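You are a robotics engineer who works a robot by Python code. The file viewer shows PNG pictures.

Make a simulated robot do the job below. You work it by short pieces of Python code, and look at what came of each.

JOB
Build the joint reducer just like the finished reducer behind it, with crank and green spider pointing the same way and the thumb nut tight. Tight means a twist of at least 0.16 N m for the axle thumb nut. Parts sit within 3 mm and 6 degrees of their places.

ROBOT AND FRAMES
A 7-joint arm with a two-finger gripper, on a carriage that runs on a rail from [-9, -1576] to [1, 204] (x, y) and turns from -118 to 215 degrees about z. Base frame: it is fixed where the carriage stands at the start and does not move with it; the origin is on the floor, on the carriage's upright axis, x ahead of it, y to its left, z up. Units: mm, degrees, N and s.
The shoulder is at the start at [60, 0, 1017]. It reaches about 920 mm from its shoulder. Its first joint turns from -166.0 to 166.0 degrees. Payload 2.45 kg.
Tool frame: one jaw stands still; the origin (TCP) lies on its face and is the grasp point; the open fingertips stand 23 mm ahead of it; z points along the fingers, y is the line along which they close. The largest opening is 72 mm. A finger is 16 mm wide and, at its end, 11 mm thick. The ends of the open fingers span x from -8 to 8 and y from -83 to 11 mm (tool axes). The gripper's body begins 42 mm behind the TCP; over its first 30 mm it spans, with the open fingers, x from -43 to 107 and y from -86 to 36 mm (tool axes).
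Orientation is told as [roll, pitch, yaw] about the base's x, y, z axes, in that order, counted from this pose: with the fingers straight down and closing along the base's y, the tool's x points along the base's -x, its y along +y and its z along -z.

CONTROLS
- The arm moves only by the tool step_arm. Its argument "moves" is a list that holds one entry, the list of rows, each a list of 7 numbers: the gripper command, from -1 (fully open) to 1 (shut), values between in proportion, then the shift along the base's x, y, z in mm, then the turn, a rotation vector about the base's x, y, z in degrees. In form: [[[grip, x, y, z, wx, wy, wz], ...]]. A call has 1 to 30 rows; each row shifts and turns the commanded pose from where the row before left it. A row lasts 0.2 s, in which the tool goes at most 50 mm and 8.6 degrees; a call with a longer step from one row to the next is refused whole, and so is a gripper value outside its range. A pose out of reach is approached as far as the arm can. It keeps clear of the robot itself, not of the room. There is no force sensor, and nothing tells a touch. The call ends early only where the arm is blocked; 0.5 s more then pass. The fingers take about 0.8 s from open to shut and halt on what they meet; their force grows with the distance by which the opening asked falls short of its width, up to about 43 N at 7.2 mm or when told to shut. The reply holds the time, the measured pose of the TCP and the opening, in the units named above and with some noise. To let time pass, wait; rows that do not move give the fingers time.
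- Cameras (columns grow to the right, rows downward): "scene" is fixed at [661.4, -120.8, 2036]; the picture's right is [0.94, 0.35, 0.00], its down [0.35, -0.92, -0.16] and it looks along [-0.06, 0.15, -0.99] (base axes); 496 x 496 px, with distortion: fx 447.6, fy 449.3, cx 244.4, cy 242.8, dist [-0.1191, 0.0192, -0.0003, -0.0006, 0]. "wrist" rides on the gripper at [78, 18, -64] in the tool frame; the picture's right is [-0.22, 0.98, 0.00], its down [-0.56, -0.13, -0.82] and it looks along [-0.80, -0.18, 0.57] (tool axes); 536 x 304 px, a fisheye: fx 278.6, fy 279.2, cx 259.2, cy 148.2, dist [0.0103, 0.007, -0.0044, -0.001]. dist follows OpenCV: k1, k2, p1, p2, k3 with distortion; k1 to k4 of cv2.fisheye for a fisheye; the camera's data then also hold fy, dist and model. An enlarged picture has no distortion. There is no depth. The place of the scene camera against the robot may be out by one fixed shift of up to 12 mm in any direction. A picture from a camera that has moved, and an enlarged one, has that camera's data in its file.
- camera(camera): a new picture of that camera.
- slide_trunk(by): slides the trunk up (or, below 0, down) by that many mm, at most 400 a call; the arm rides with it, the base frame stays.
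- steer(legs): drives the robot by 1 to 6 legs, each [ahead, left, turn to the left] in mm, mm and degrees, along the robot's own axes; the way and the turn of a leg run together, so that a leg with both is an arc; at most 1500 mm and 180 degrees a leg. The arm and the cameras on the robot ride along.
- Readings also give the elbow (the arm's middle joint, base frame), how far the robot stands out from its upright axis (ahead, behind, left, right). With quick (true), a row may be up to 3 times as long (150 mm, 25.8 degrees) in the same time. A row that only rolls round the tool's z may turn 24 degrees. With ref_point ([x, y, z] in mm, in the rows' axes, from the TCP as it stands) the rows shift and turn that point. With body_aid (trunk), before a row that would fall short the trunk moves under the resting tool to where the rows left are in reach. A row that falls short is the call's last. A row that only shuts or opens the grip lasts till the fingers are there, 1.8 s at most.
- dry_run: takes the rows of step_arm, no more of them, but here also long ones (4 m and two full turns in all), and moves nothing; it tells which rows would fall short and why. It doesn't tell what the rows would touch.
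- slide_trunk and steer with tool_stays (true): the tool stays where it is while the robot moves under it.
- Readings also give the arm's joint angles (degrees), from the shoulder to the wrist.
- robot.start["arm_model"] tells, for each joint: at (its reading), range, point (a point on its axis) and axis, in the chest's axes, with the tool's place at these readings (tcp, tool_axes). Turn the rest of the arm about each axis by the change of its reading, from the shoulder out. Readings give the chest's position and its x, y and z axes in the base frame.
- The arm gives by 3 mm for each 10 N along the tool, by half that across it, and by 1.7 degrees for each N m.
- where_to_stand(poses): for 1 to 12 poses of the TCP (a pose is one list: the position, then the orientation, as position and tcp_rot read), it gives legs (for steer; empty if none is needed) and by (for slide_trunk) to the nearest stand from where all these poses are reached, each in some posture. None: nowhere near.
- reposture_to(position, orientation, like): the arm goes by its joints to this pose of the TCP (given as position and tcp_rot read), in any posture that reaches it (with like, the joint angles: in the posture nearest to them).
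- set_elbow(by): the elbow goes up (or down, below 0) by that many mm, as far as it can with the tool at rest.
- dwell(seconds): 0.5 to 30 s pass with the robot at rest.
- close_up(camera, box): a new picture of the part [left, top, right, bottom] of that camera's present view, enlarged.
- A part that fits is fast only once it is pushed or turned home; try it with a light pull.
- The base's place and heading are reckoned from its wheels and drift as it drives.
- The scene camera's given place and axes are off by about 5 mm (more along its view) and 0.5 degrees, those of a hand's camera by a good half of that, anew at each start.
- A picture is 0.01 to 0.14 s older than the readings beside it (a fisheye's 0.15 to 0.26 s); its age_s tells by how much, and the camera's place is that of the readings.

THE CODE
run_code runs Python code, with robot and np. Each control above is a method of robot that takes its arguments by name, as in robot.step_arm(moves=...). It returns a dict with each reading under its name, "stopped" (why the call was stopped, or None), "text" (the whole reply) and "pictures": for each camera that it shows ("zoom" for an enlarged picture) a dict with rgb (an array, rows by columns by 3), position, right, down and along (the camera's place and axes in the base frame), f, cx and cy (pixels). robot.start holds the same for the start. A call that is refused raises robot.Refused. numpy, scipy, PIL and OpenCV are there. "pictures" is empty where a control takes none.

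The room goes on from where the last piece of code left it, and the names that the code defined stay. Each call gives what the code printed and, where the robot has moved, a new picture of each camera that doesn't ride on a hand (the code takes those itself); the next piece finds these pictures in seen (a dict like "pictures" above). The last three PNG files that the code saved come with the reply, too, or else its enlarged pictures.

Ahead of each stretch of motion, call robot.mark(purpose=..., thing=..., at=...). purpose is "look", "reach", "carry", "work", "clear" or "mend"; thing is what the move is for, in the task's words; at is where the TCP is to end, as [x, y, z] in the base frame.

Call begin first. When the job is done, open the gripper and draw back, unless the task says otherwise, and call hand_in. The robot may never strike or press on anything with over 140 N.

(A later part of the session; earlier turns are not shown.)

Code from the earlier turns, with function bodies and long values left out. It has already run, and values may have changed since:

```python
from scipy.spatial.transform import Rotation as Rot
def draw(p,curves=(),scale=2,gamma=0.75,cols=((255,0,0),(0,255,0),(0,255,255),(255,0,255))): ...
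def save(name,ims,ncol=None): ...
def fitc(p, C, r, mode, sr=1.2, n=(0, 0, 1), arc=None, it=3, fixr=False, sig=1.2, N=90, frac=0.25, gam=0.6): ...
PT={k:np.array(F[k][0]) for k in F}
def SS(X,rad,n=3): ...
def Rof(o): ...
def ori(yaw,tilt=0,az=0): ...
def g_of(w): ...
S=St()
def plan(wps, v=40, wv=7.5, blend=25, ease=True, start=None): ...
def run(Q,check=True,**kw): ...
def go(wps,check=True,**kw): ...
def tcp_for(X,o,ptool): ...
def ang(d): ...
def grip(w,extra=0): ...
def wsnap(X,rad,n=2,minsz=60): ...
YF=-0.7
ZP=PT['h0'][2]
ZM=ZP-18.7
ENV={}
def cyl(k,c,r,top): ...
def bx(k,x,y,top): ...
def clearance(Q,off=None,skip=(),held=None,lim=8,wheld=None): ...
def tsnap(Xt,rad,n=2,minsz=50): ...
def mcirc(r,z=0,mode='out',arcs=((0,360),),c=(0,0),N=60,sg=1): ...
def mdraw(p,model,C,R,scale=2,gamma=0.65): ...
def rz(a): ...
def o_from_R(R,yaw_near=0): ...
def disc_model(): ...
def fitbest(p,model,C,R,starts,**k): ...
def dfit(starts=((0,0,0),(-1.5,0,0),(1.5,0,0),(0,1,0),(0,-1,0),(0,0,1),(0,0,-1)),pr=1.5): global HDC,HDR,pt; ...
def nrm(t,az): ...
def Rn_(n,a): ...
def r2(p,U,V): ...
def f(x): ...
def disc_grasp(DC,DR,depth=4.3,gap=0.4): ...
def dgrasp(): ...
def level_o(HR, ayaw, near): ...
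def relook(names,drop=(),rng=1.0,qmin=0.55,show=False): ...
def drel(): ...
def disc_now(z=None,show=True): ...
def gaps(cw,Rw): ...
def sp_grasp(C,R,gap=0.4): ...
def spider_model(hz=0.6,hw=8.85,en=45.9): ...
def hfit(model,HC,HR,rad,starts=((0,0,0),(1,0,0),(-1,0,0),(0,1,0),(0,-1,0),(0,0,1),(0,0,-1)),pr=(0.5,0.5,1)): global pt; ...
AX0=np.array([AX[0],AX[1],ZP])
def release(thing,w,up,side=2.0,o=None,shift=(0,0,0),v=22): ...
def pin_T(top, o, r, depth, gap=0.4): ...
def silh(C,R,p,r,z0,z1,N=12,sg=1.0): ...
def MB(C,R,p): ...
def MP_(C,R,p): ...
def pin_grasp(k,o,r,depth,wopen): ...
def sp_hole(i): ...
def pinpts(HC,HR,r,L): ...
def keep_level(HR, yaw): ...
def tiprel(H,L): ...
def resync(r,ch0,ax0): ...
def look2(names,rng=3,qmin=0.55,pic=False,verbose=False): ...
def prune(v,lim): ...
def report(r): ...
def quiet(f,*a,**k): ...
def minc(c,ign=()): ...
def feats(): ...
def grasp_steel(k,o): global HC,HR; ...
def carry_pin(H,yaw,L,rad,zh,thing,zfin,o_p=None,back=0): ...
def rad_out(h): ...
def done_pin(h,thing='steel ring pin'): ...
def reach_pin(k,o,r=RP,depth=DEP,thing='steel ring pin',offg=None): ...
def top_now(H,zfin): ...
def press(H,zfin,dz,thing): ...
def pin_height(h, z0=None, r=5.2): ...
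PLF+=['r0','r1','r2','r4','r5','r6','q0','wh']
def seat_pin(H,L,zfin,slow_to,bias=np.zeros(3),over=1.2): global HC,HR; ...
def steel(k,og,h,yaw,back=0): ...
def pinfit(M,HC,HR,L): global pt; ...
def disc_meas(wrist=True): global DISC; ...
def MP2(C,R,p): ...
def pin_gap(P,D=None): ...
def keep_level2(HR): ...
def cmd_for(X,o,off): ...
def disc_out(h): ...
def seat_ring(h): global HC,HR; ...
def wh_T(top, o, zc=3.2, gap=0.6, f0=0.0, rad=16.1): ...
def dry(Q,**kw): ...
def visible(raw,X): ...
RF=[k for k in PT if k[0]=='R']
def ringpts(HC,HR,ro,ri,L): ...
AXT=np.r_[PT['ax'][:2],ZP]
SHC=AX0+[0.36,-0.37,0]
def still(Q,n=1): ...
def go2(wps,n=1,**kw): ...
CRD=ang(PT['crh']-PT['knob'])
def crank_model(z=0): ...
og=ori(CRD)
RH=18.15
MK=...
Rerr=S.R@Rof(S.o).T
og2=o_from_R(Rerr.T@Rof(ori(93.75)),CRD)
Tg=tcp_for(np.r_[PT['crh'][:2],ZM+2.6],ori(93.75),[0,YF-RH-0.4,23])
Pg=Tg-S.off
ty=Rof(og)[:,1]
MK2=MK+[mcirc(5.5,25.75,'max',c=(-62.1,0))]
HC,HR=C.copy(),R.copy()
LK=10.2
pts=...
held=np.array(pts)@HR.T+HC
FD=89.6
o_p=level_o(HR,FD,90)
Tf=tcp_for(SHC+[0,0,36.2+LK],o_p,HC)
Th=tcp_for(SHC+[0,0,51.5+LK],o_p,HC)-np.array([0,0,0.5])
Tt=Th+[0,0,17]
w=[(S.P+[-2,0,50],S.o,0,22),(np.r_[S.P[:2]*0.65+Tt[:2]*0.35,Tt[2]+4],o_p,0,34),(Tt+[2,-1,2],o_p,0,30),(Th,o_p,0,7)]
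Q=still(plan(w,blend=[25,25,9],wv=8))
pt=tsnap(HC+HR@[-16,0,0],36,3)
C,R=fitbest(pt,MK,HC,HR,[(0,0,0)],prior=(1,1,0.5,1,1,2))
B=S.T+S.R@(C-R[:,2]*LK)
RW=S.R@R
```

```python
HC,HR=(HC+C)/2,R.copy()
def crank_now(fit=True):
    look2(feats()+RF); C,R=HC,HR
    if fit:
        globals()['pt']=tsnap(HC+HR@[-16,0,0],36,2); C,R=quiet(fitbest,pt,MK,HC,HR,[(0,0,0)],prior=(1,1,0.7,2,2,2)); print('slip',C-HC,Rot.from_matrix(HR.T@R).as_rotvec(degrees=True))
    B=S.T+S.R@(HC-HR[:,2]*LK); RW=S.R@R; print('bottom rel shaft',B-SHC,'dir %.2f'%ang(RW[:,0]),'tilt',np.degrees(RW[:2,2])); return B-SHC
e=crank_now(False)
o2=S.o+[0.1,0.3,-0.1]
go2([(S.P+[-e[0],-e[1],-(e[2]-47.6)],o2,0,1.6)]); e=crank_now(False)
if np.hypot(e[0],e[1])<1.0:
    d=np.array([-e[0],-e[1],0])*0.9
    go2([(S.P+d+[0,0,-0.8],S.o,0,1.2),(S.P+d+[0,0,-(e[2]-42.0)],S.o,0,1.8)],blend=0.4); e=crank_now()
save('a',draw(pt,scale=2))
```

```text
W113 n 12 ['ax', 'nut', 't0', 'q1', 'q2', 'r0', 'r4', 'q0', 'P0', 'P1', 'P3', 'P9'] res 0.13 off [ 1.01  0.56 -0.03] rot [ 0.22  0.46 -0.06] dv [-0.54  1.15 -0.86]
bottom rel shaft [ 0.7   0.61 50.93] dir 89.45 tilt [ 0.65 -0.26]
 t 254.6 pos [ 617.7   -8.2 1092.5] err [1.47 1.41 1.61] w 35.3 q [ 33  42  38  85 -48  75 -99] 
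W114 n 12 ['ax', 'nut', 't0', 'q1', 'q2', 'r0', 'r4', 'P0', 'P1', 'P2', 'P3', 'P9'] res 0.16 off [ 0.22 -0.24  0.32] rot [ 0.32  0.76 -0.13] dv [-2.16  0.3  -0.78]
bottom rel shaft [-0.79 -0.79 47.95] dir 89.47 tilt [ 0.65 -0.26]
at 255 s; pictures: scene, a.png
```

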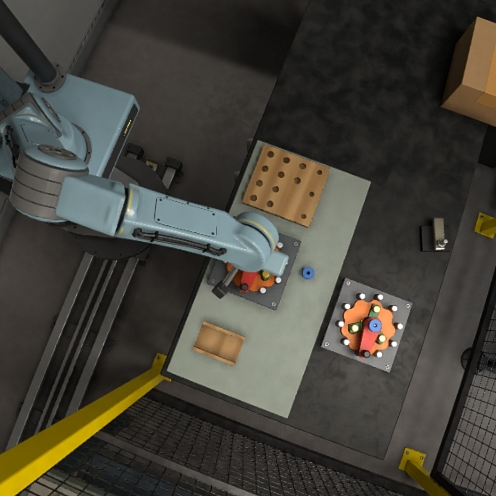

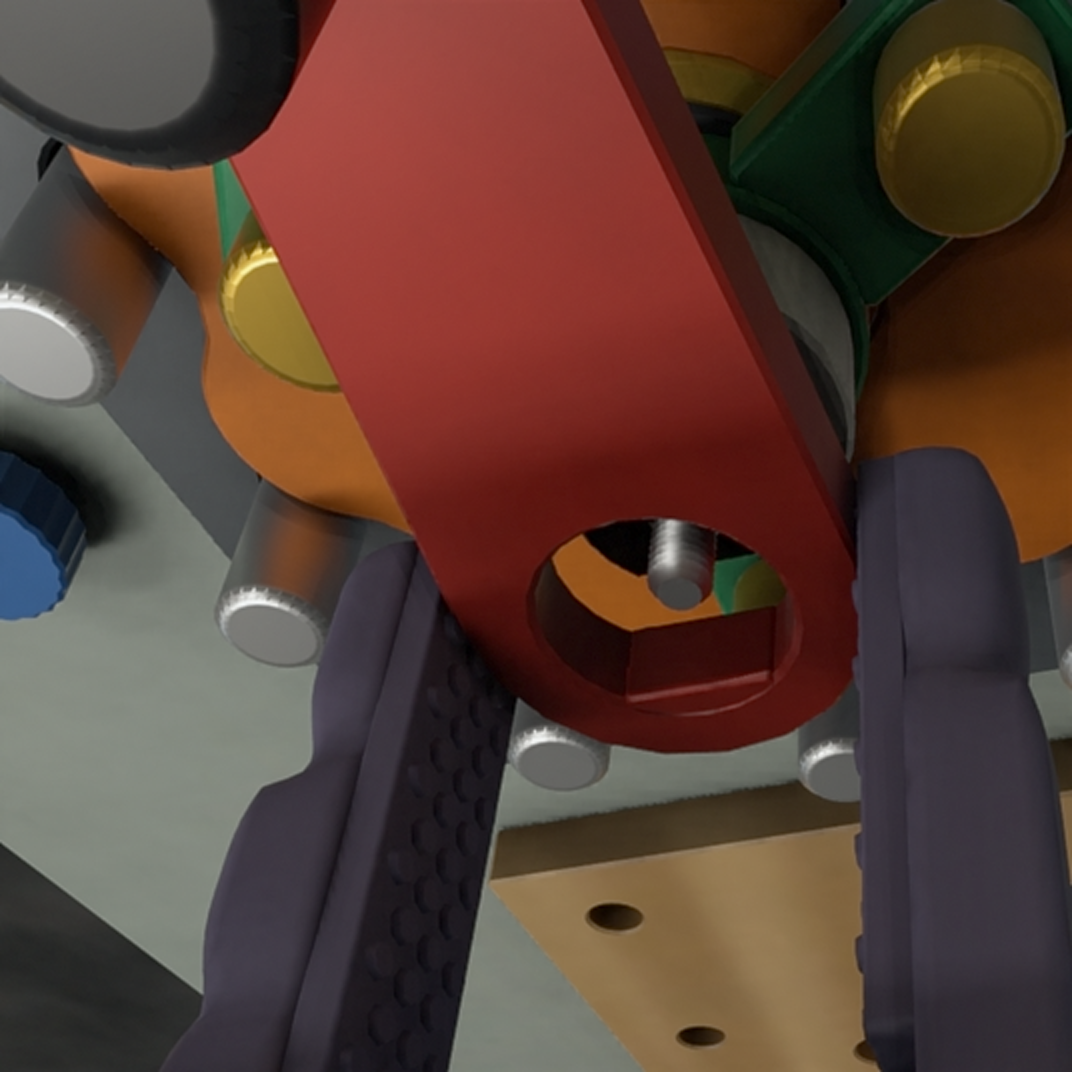

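```python
d=np.array([-e[0],-e[1],0])*0.75
go2([(S.P+d+[0,0,-0.5],S.o,0,1.0),(S.P+d+[0,0,-(e[2]-42.0)],S.o,0,1.6)],blend=0.3); e=crank_now()
save('a',draw(pt,scale=2))
```

```text
t 256.1 pos [ 617.5   -7.5 1087.7] err [0.67 1.52 2.76] w 35.3 q [ 33  42  38  86 -48  74 -98] 
W115 n 10 ['ax', 'nut', 't0', 'q1', 'q2', 'r4', 'P0', 'P1', 'P3', 'P9'] res 0.12 off [-0.11 -0.32  1.58] rot [ 0.32  0.78 -0.12] dv [-1.51 -0.62 -0.71]
slip [-0.02  0.08 -0.35] [-0.49 -1.49  0.4 ]
bottom rel shaft [-0.53 -0.28 43.25] dir 89.87 tilt [ 0.17 -1.75]
at 256 s; pictures: scene, a.png
```

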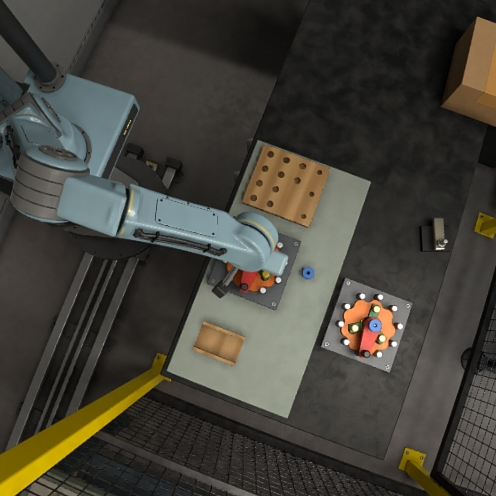

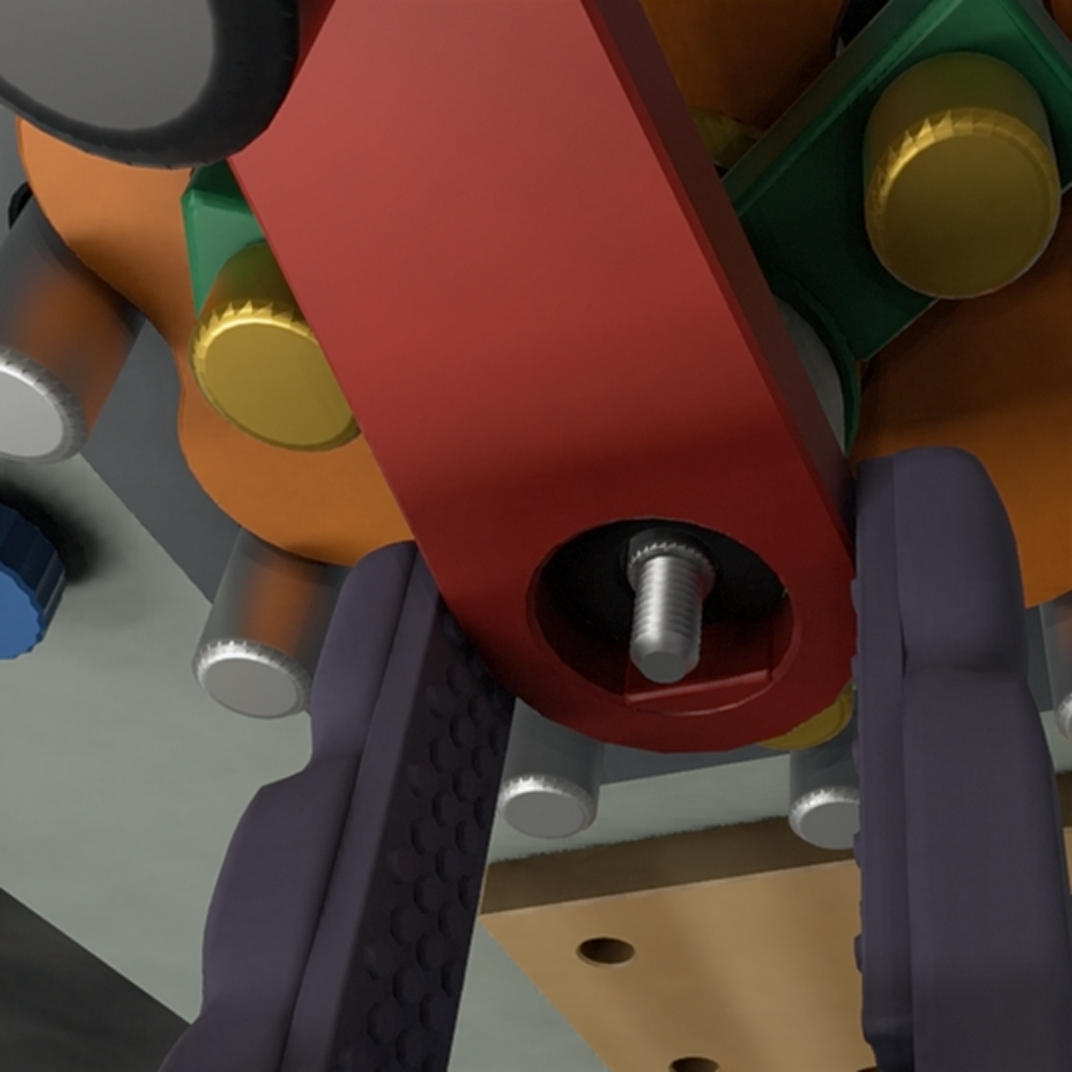

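```python
go2([(S.P+[0.3,0.15,-(e[2]-36.2)-1.8],S.o,0,2.0)]); e=crank_now()
save('a',draw(pt,scale=2))
```

```text
t 257.6 pos [ 618.2   -8.  1080.8] err [1.07 0.87 4.71] w 35.3 q [ 33  42  38  86 -48  72 -97] 
W116 n 11 ['ax', 'nut', 't0', 'q1', 'q2', 'r4', 'P0', 'P1', 'P3', 'P5', 'P9'] res 0.20 off [-0.05 -0.69  3.04] rot [ 0.25  0.22 -0.03] dv [-2.13 -0.56  0.71]
slip [-0.04 -0.    0.28] [-0.03  1.06 -0.3 ]
bottom rel shaft [ 0.07 -0.5  36.04] dir 89.28 tilt [0.1  0.86]
at 258 s; pictures: scene, a.png
```

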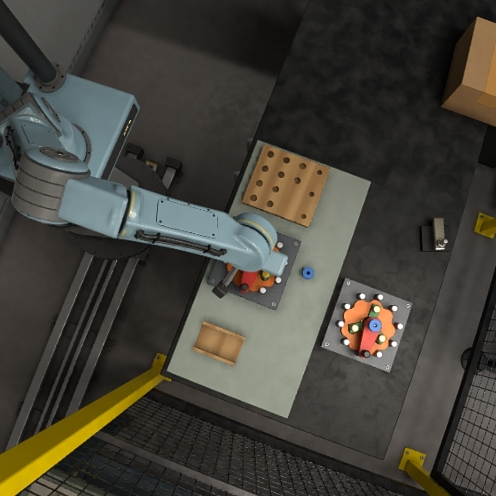

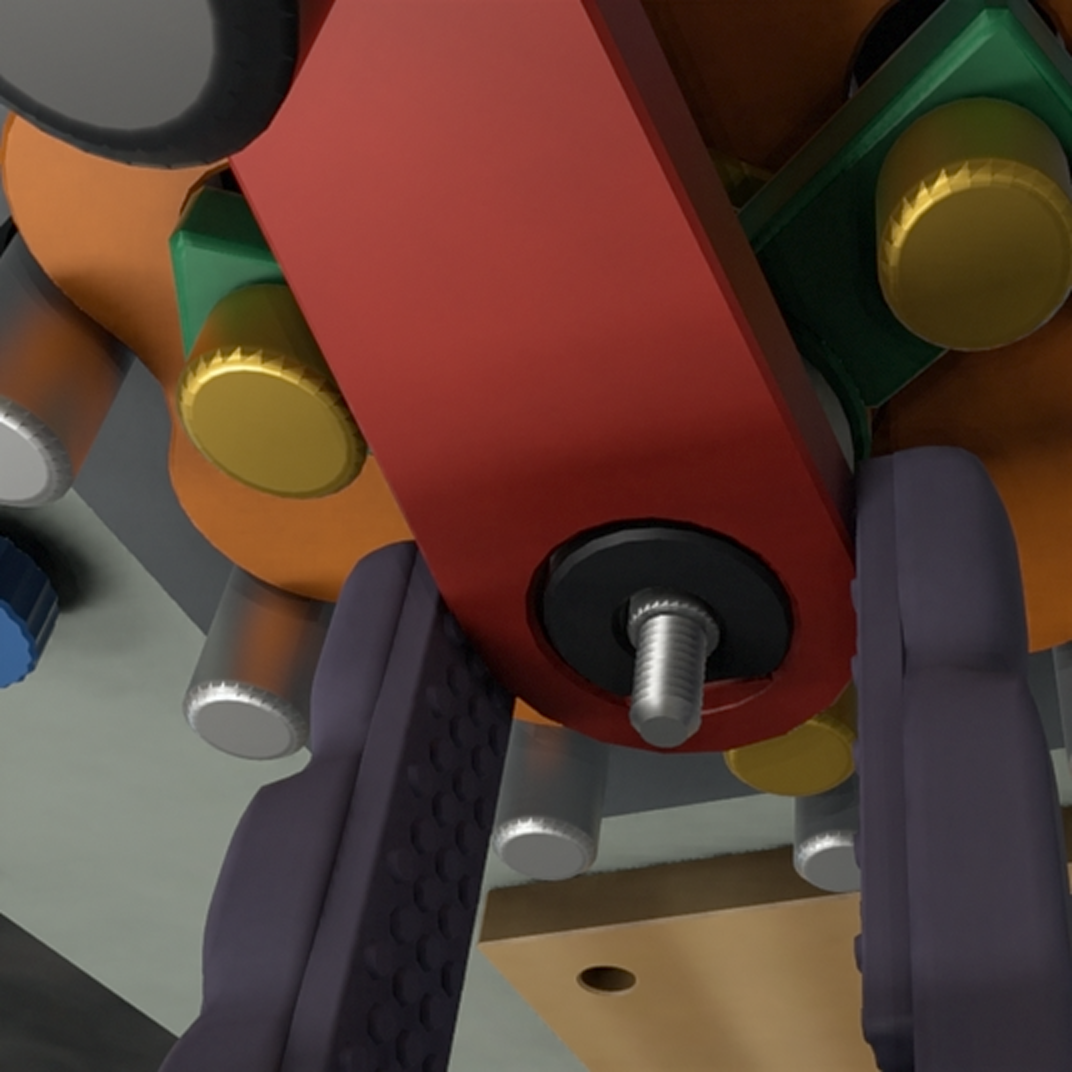

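```python
ty=Rof(S.o)[:,1]
robot.mark(purpose='clear',thing='red crank',at=[float(x) for x in S.P+2.5*ty+[0,0,33]])
P1=S.P+0.7*ty+[0,0,2.0]
r=robot.step_arm(moves=[[[0+g_of(0),0,0,1.6,0,0,0],[g_of(43),0.3*ty[0],0.3*ty[1],0.4,0,0,0],[g_of(43),0.4*ty[0],0.4*ty[1],0,0,0,0],[g_of(43),0,0,0,0,0,0]]]); S.P=P1; S.w=43; report(r)
cyl('crhub',AX0,18.3,ZP+46.5); bx('crarm',(AX0[0]-15,AX0[0]+15),(AX0[1]-73,AX0[1]),ZP+46.5); cyl('crknob',AX0+[0,-62,0],8.2,ZP+72.5)
RN=13.5; og=ori(132); tn=Rof(og)[:,1]
Tg=tcp_for(np.r_[PT['nut'][:2],ZM+5.3],og,[0,YF-RN-0.4,23]); Th=Tg+[0,0,21]+3.5*tn-np.array([0.3,0,0.3])
w=[(S.P+1.8*ty+[0,0,2],S.o,43,4),(S.P+1.8*ty+[0,0,36],S.o,43,20),(np.r_[Th[0]-28,Th[1],S.P[2]+36],og*[0.95,1,1],38,40),(Th+[0,0,22],og,38,30),(Th,og,38,11)]
Q=still(plan(w,blend=[1.5,10,25,12],wv=8)); clearance(Q[3:],off=np.zeros(3),lim=14); print(len(Q),dry(Q))
```

```text
t 259.0 pos [ 617.2   -7.6 1080.6] err [0.77 1.25 2.51] w 43.2 q [ 33  42  38  86 -48  73 -97] 
clearance {('fing', 'nut'): 10.9}
13 every row is in reach
at 259 s; pictures: scene
```

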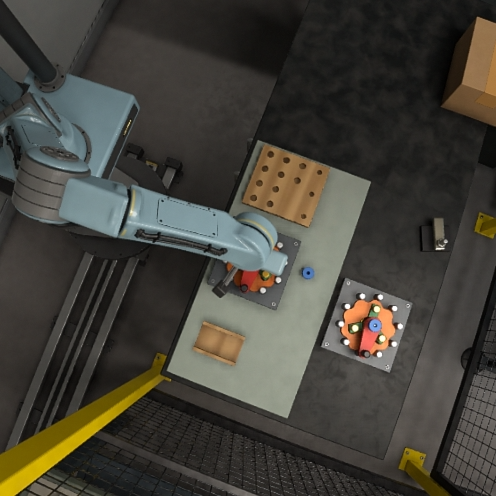

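```python
clearance(np.array([np.r_[Th,og,38],np.r_[Tg,og,38]]),off=np.zeros(3),lim=25,skip=('nut',))
robot.mark(purpose='reach',thing='axle thumb nut',at=[float(x) for x in Tg])
r=run(Q)
look2(feats()+RF,pic=True)
p=wsnap(PT['nut']-[0,0,6],22,4)
C,rr,e_,q=fitc(p,PT['nut'],4.0,'out',sr=0.8,sig=1.0); print(C-PT['nut'],rr,q)
C2,rr,e_,q=fitc(p,PT['nut'],13.0,'in',sr=1.0,sig=1.0); print(C2-PT['nut'],rr,q)
save('a',mdraw(p,[mcirc(4.0),mcirc(13.0),mcirc(13.5,-11),mcirc(9,-15.6)],PT['nut'],np.eye(3),scale=2))
pz=SS(AX0+[0,-15,35],80,3); save('s',draw(pz,scale=2))
```

```text
clearance {('fing', 'plate'): 13.1, ('fing', 'mat'): 5.1, ('fing', 'table'): 11.0, ('body', 'Ph0'): 23.2}
 t 261.5 pos [ 742.3   -2.  1052.8] err [0.21 0.21 3.72] w 37.5 q [  20   62   36   46  -61   94 -154] 
W117 n 6 ['ax', 'nut', 't0', 'q2', 'P0', 'P8'] res 0.13 off [ 1.53 -1.79  3.97] rot [-0.08  0.37  0.05] dv [-0.21 -2.47  2.03]
[-0.05  0.01  0.  ] 4.04989740583966 0.9666666666666667
[-0.03 -0.04  0.  ] 12.803051055471531 0.7777777777777778
at 262 s; pictures: scene, w.png, a.png, s.png
```

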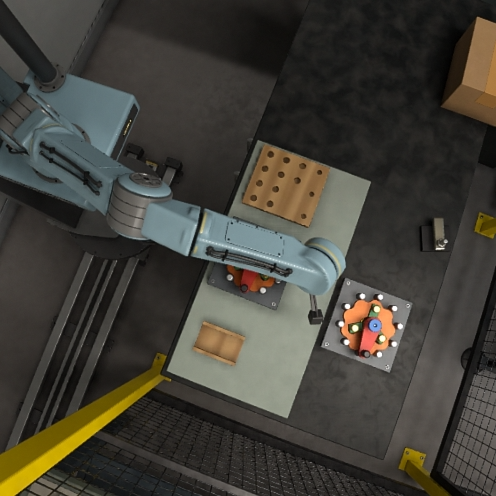

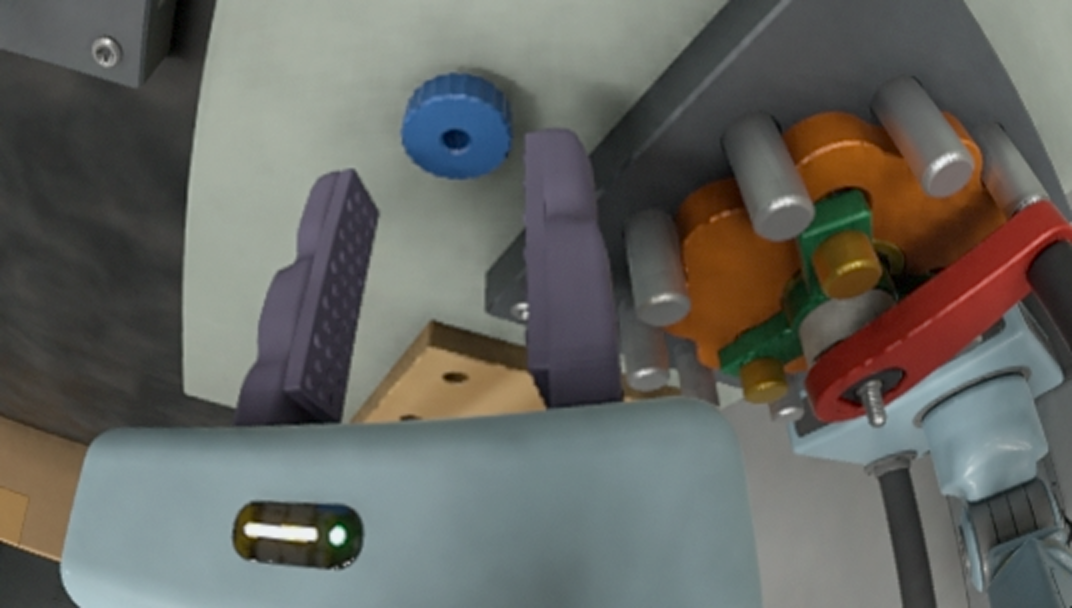

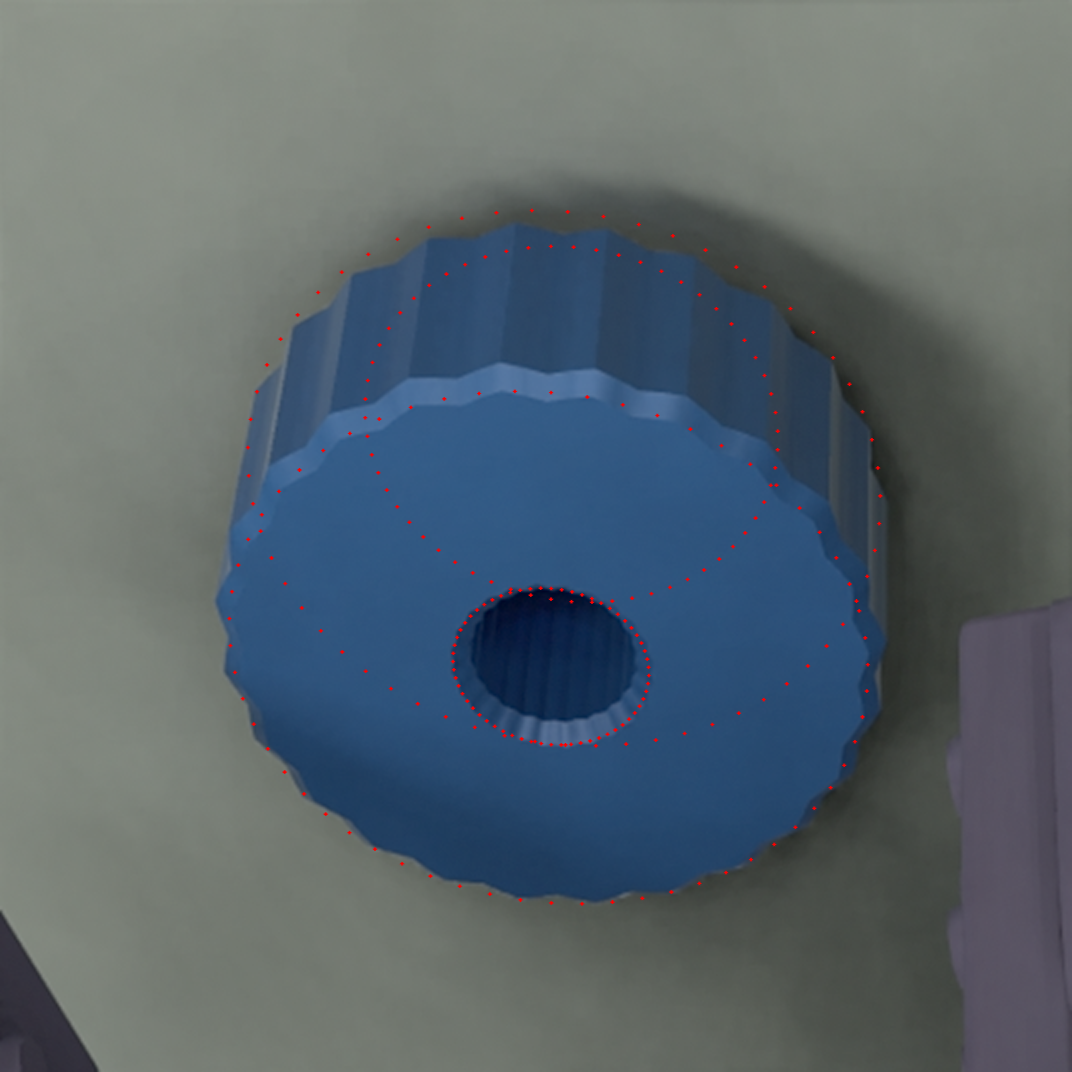

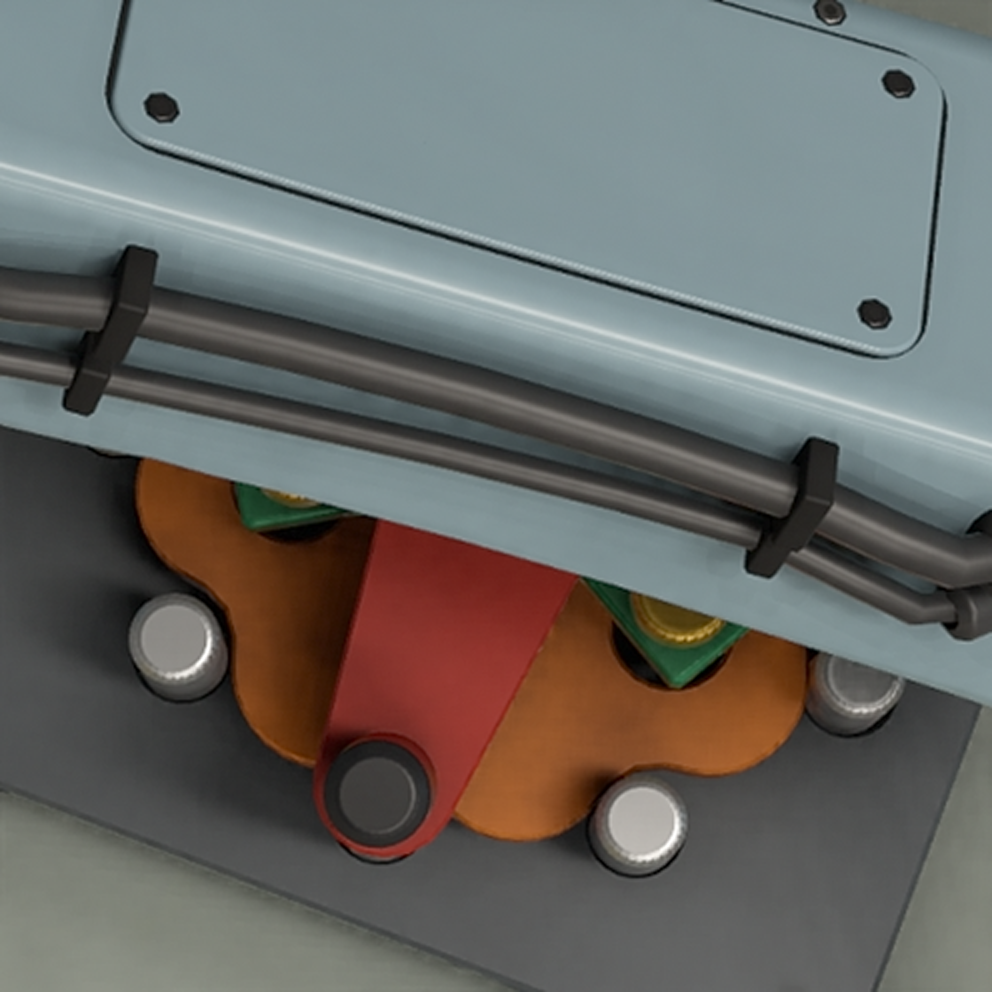

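```python
Rerr=S.R@Rof(S.o).T
off=S.off.copy(); off[2]-=0.8
Tg=tcp_for(np.r_[PT['nut'][:2],ZM+5.6],og,[0,YF-RN-0.4,23]); Pg=Tg-off; ty=Rof(og)[:,1]
go2([(Pg+2.0*ty+[0,0,12],og,37,8),(Pg+1.3*ty+[0,0,3],og,35,4.5),(Pg,og,33,3)],blend=[3,1.5])
look2(feats()+RF,pic=True); Cm=S.R.T@(PT['nut']-S.T); print('rel target',S.T-Tg,'tool',Cm,'tip over mat',(S.T+S.R@[0,0,23])[2]-ZM)
if abs(Cm[0])<1.8 and abs(Cm[2]-13)<1.8 and -17<Cm[1]<-13.5:
    grip(0); PLF.remove('nut'); ENV.pop('nut'); look2(feats()+RF,pic=True)
    HC=S.R.T@(PT['nut']-S.T); HC[1]=-0.6-S.last['width']/2; HR=S.R.T.copy(); print(HC)
    MN=[mcirc(4.03,0,'out')]
    pt=tsnap(HC,18,3); C,R=fitbest(pt,MN,HC,HR,[(0,0,0),(0,-0.7,0),(0,0.7,0),(0.7,0,0),(-0.7,0,0)],prior=(1,1,0.1,0.05,0.05,0.01)); print(C)
    save('a',mdraw(pt,MN+[mcirc(12.8)],C,R,scale=2))
```

```text
t 263.7 pos [ 745.9    2.8 1027.5] err [2.43 0.87 1.99] w 33.3 q [  21   64   38   48  -63   92 -151] 
W118 n 5 ['s3', 'nut', 't0', 'P8', 'P9'] res 0.25 off [ 1.18 -0.21  0.49] rot [-0.33  0.25 -0.11] dv [-1.58 -1.79 -0.13]
rel target [-0.35  1.57 -2.68] tool [  1.37 -13.88  10.22] tip over mat 2.9217809918643525
at 264 s; pictures: scene, w.png
```

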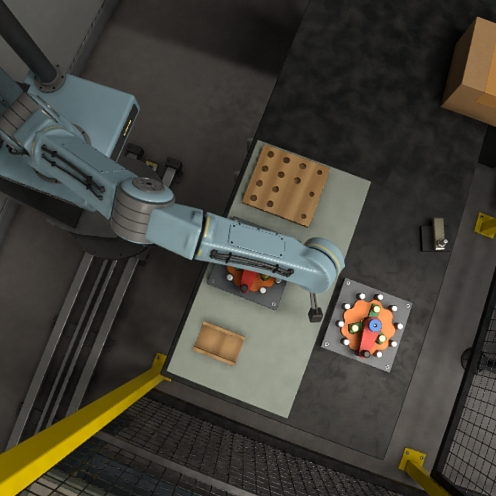

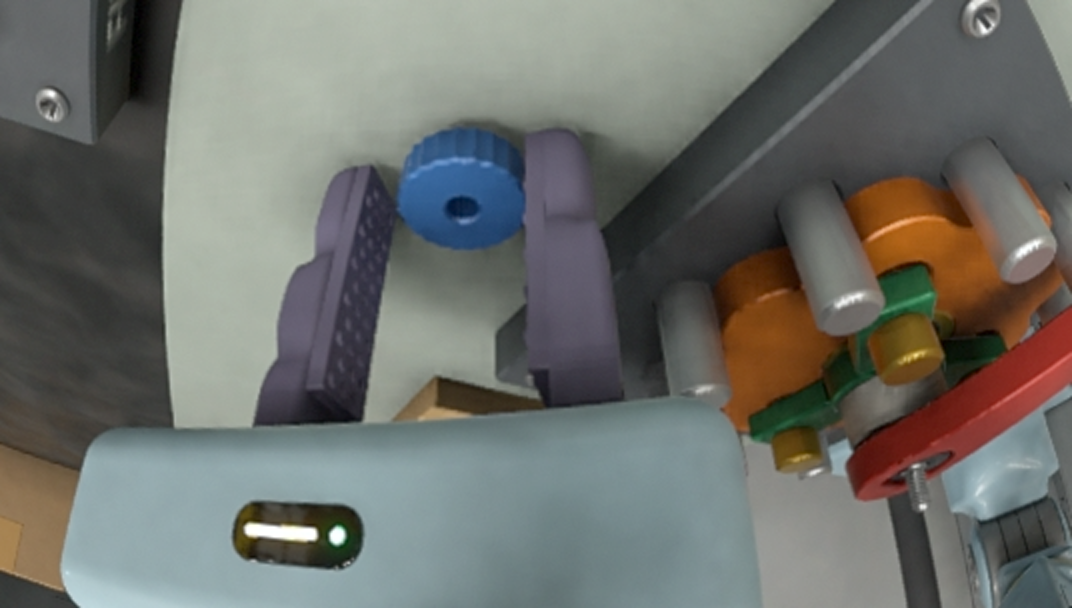

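```python
grip(0); PLF.remove('nut'); ENV.pop('nut'); look2(feats()+RF,pic=True)
HC=S.R.T@(PT['nut']-S.T); HC[1]=-0.6-S.last['width']/2; HR=S.R.T.copy(); print(HC)
MN=[mcirc(4.03,0,'out')]
pt=tsnap(HC,18,3); C,R=fitbest(pt,MN,HC,HR,[(0,0,0),(0,-0.7,0),(0,0.7,0),(0.7,0,0),(-0.7,0,0)],prior=(1,1,0.1,0.05,0.05,0.01)); print(C)
save('a',mdraw(pt,MN+[mcirc(12.8)],C,R,scale=2))
```

```text
t 264.5 pos [ 745.9    2.7 1027.4] err [2.43 0.77 1.89] w 25.2 q [  21   64   38   48  -63   92 -151] 
W119 n 4 ['s3', 't0', 'P8', 'P9'] res 0.22 off [ 1.04 -0.03  0.75] rot [-0.19  0.07 -0.05] dv [-1.7  -1.61  0.22]
[  1.6  -13.2   10.53]
fit x [ 0.01 -0.02  0.02  0.    0.    0.  ] med 0.054 q 0.93 sd [0.06 0.11 0.1  0.05 0.05 0.01]
[  0.78 -13.18  10.48]
at 265 s; pictures: scene, w.png, a.png
```

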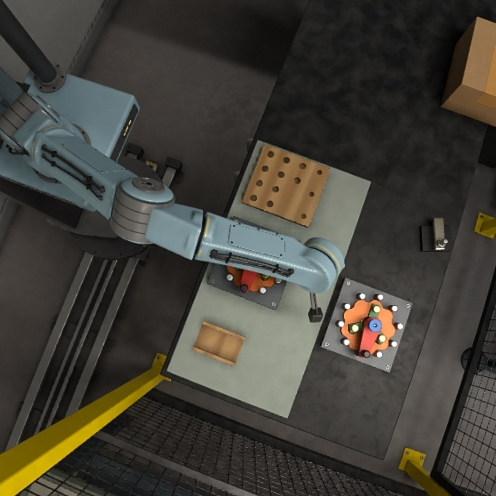

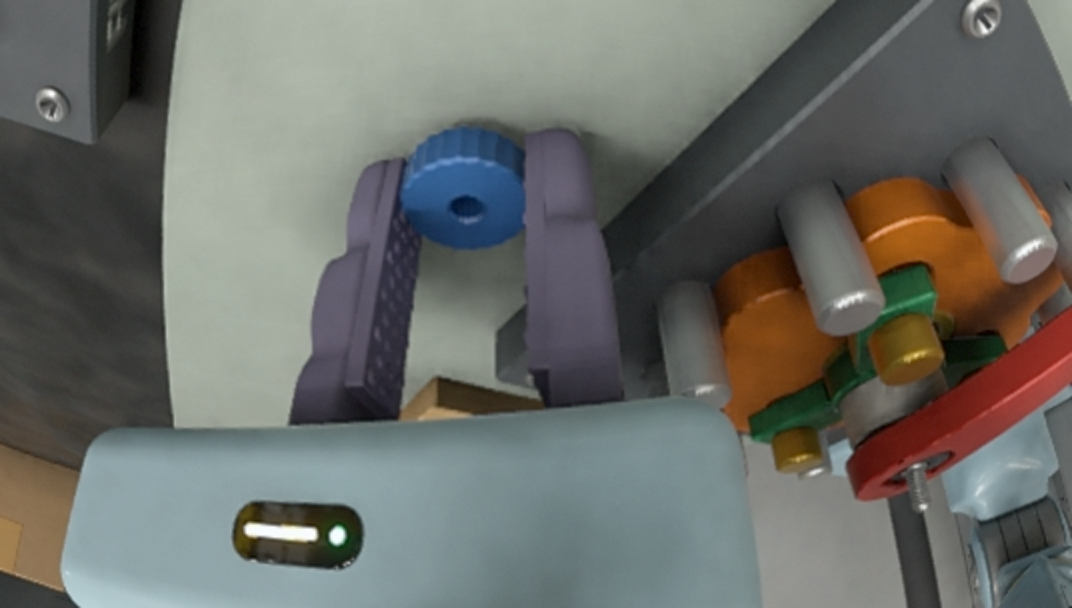

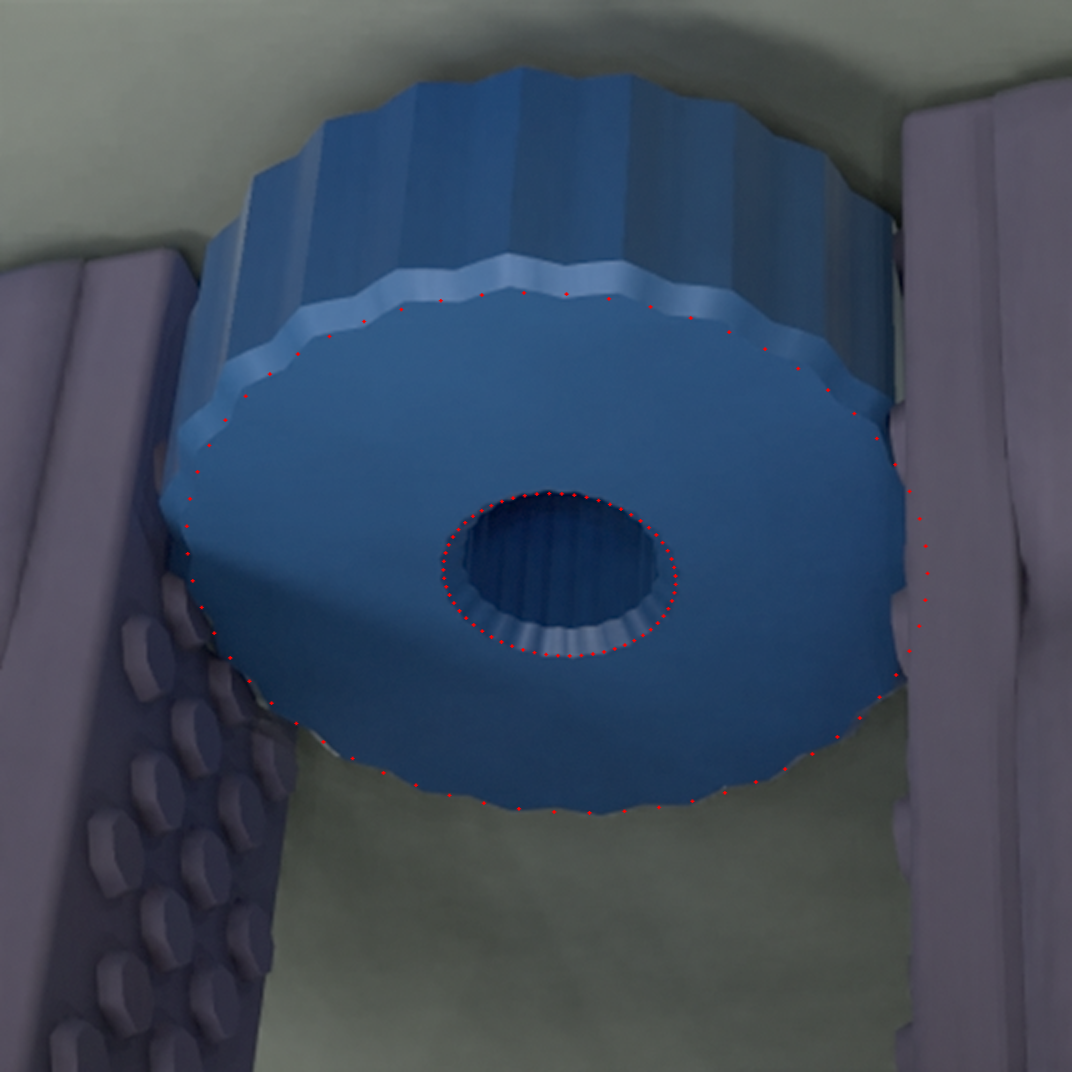

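```python
MN=[mcirc(4.04,0,'out'),mcirc(12.8,0,'in',arcs=((0,360),))]
C2,R2=fitbest(pt,MN,C,HR,[(0,0,0)],prior=(1,1,1,0.05,0.05,0.01)); print(C2)
HC=np.array([1.05,-13.15,10.3]); LN=15.5
held=ringpts(HC,HR,13.5,3.3,LN)
Y0=150.; o_p=ori(Y0)
Tf=tcp_for(AXT+[0,0,55+LN],o_p,HC); Th=tcp_for(AXT+[0,0,62.5+LN],o_p,HC)-np.array([0.5,0,0.7]); Tt=Th+[0,0,8]
w=[(S.P+[-2,0,55],S.o,0,22),(np.r_[S.P[:2]*0.6+Tt[:2]*0.4,Tt[2]+5],S.o*0.4+o_p*0.6,0,34),(Tt+[3,0,1],o_p,0,26),(Th,o_p,0,5)]
Q=still(plan(w,blend=[25,25,6],wv=8)); print(len(Q)); clearance(Q[1:],off=np.zeros(3),held=held,wheld=26,lim=14); print(dry(Q))
robot.mark(purpose='carry',thing='axle thumb nut',at=[float(x) for x in Tf])
r=run(Q)
def nut_now(pic=False,fit=True):
    look2(feats()+RF,pic=pic)
    if fit:
        globals()['pt']=tsnap(HC+[0,0,5],22,2); C,R=quiet(fitbest,pt,MN[:1],HC,HR,[(0,0,0),(0,0,0.8),(0,0,-0.8)],prior=(0.5,0.5,2,.05,.05,.01)); print('slip',C-HC)
    B=S.T+S.R@(HC-HR[:,2]*LN); print('nut bottom rel axle',B-AXT,'tilt',np.degrees((S.R@HR)[:2,2])); return B-AXT
e=nut_now(True); save('a',draw(pt,scale=2))
```

```text
fit x [ 0.01 -0.03  0.03 -0.   -0.   -0.  ] med 0.073 q 0.78 sd [0.09 0.21 0.21 0.05 0.05 0.01]
[  0.98 -13.12  10.29]
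12
clearance {('fing', 'plate'): 13.4, ('held', 'axle'): 4.1, ('fing', 'axle'): 11.7}
every row is in reach
 t 266.9 pos [ 626.   -19.6 1107.4] err [-0.68  1.58  1.02] w 25.2 q [  38   45   47   81  -57   82 -159] 
W120 n 13 ['s1', 'r7', 'r8', 'q1', 'q2', 'r0', 'r1', 'r2', 'r4', 'r5', 'r6', 'q0', 'P1'] res 0.23 off [0.7  0.12 0.2 ] rot [-0.54  0.25 -0.21] dv [-0.03 -1.86  0.36]
slip [ 0.26  0.21 -0.31]
nut bottom rel axle [ 0.13 -0.09 61.87] tilt [0.24 0.33]
at 267 s; pictures: scene, w.png, a.png
```

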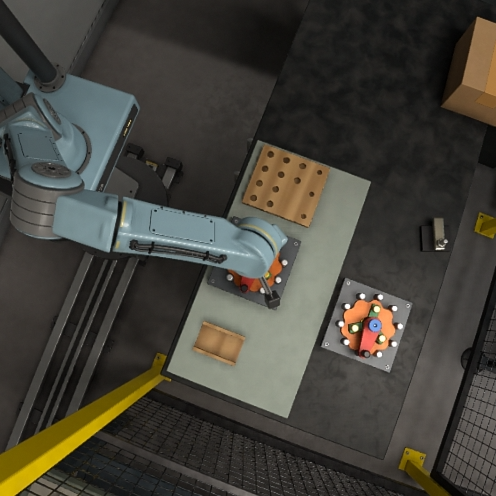

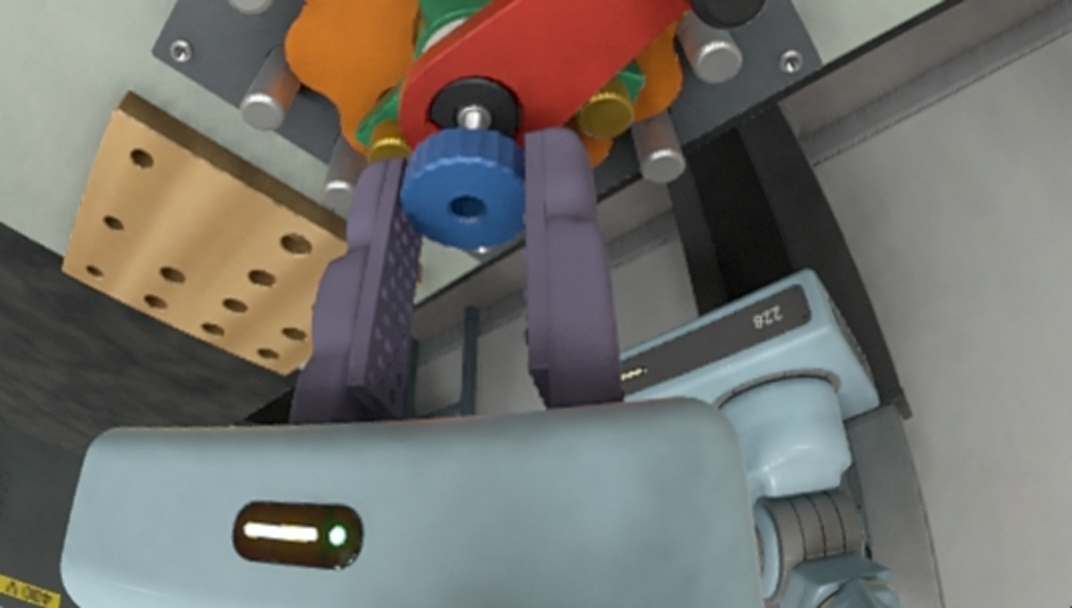

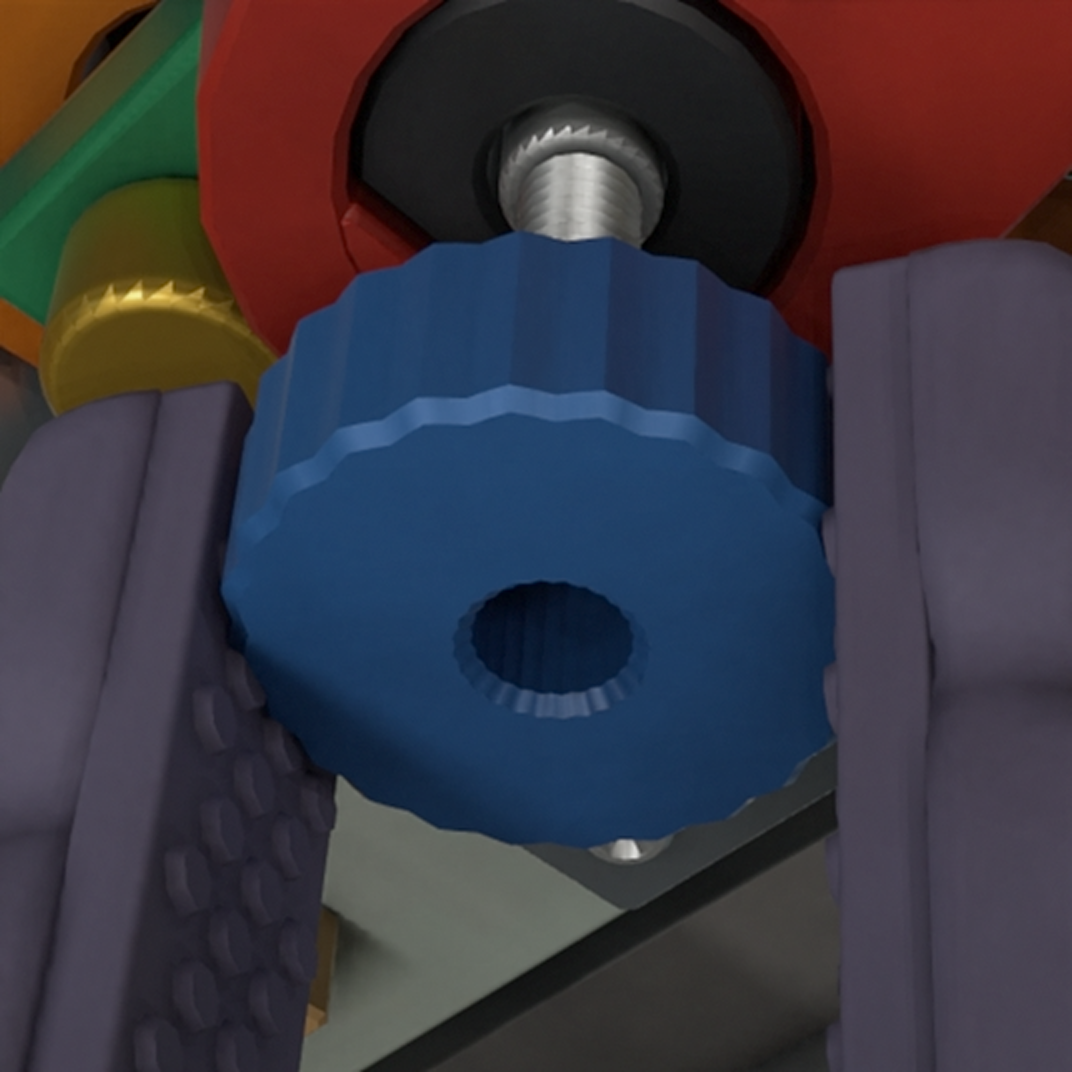

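```python
go2([(S.P+[-e[0],-e[1],-10.0],S.o,0,1.8)]); e=nut_now(); save('a',draw(pt,scale=2))
```

```text
t 268.6 pos [ 627.8  -19.1 1097. ] err [1.24 1.99 0.62] w 25.2 q [  38   45   47   82  -57   80 -159] 
W121 n 16 ['r7', 'r8', 'q1', 'q2', 'r0', 'r1', 'r2', 'r4', 'r5', 'r6', 'q0', 'P1', 'P2', 'P3', 'P5', 'P6'] res 0.18 off [ 0.63 -0.31  0.89] rot [-0.39  0.21 -0.13] dv [-0.74 -0.69 -0.02]
slip [ 0.22  0.18 -0.25]
nut bottom rel axle [-0.06 -0.36 52.59] tilt [0.2  0.19]
at 269 s; pictures: scene, a.png
```

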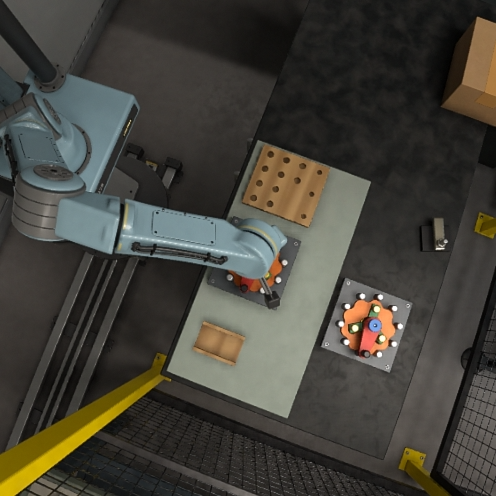

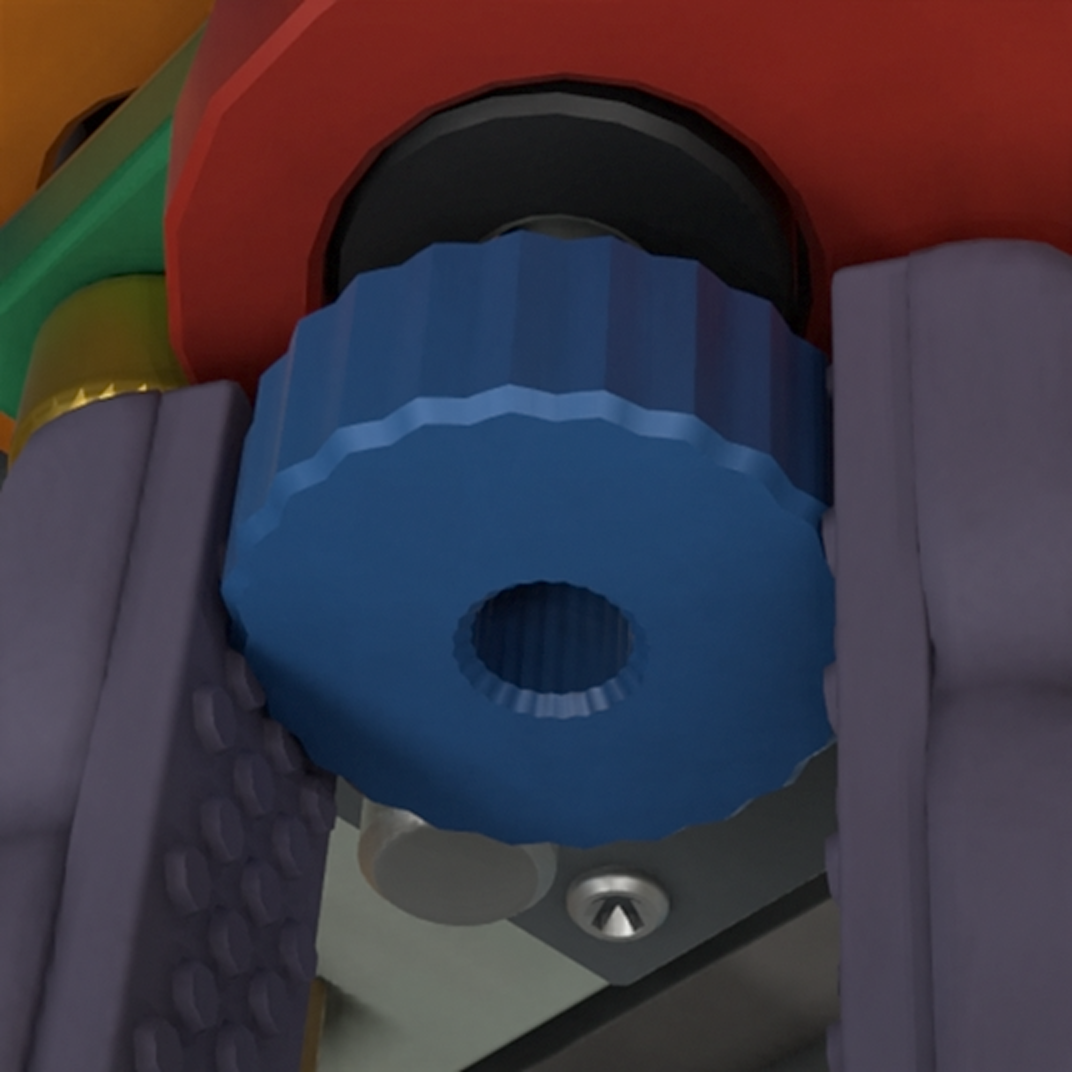

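```python
go2([(S.P+[0,0.15,-3.0],S.o,0,1.2)]); e=nut_now(); save('a',draw(pt,scale=2))
```

```text
t 269.7 pos [ 627.1  -19.7 1095.9] err [0.54 1.24 2.52] w 25.2 q [  38   45   47   82  -57   80 -158] 
W122 n 12 ['r7', 'r8', 'q1', 'q2', 'r0', 'r4', 'r5', 'r6', 'q0', 'P1', 'P2', 'P5'] res 0.16 off [0.56 0.16 1.31] rot [-0.38  0.2  -0.11] dv [-0.46 -0.74 -0.49]
slip [ 0.22  0.22 -0.11]
nut bottom rel axle [-0.14  0.26 50.01] tilt [0.19 0.18]
at 270 s; pictures: scene, a.png
```

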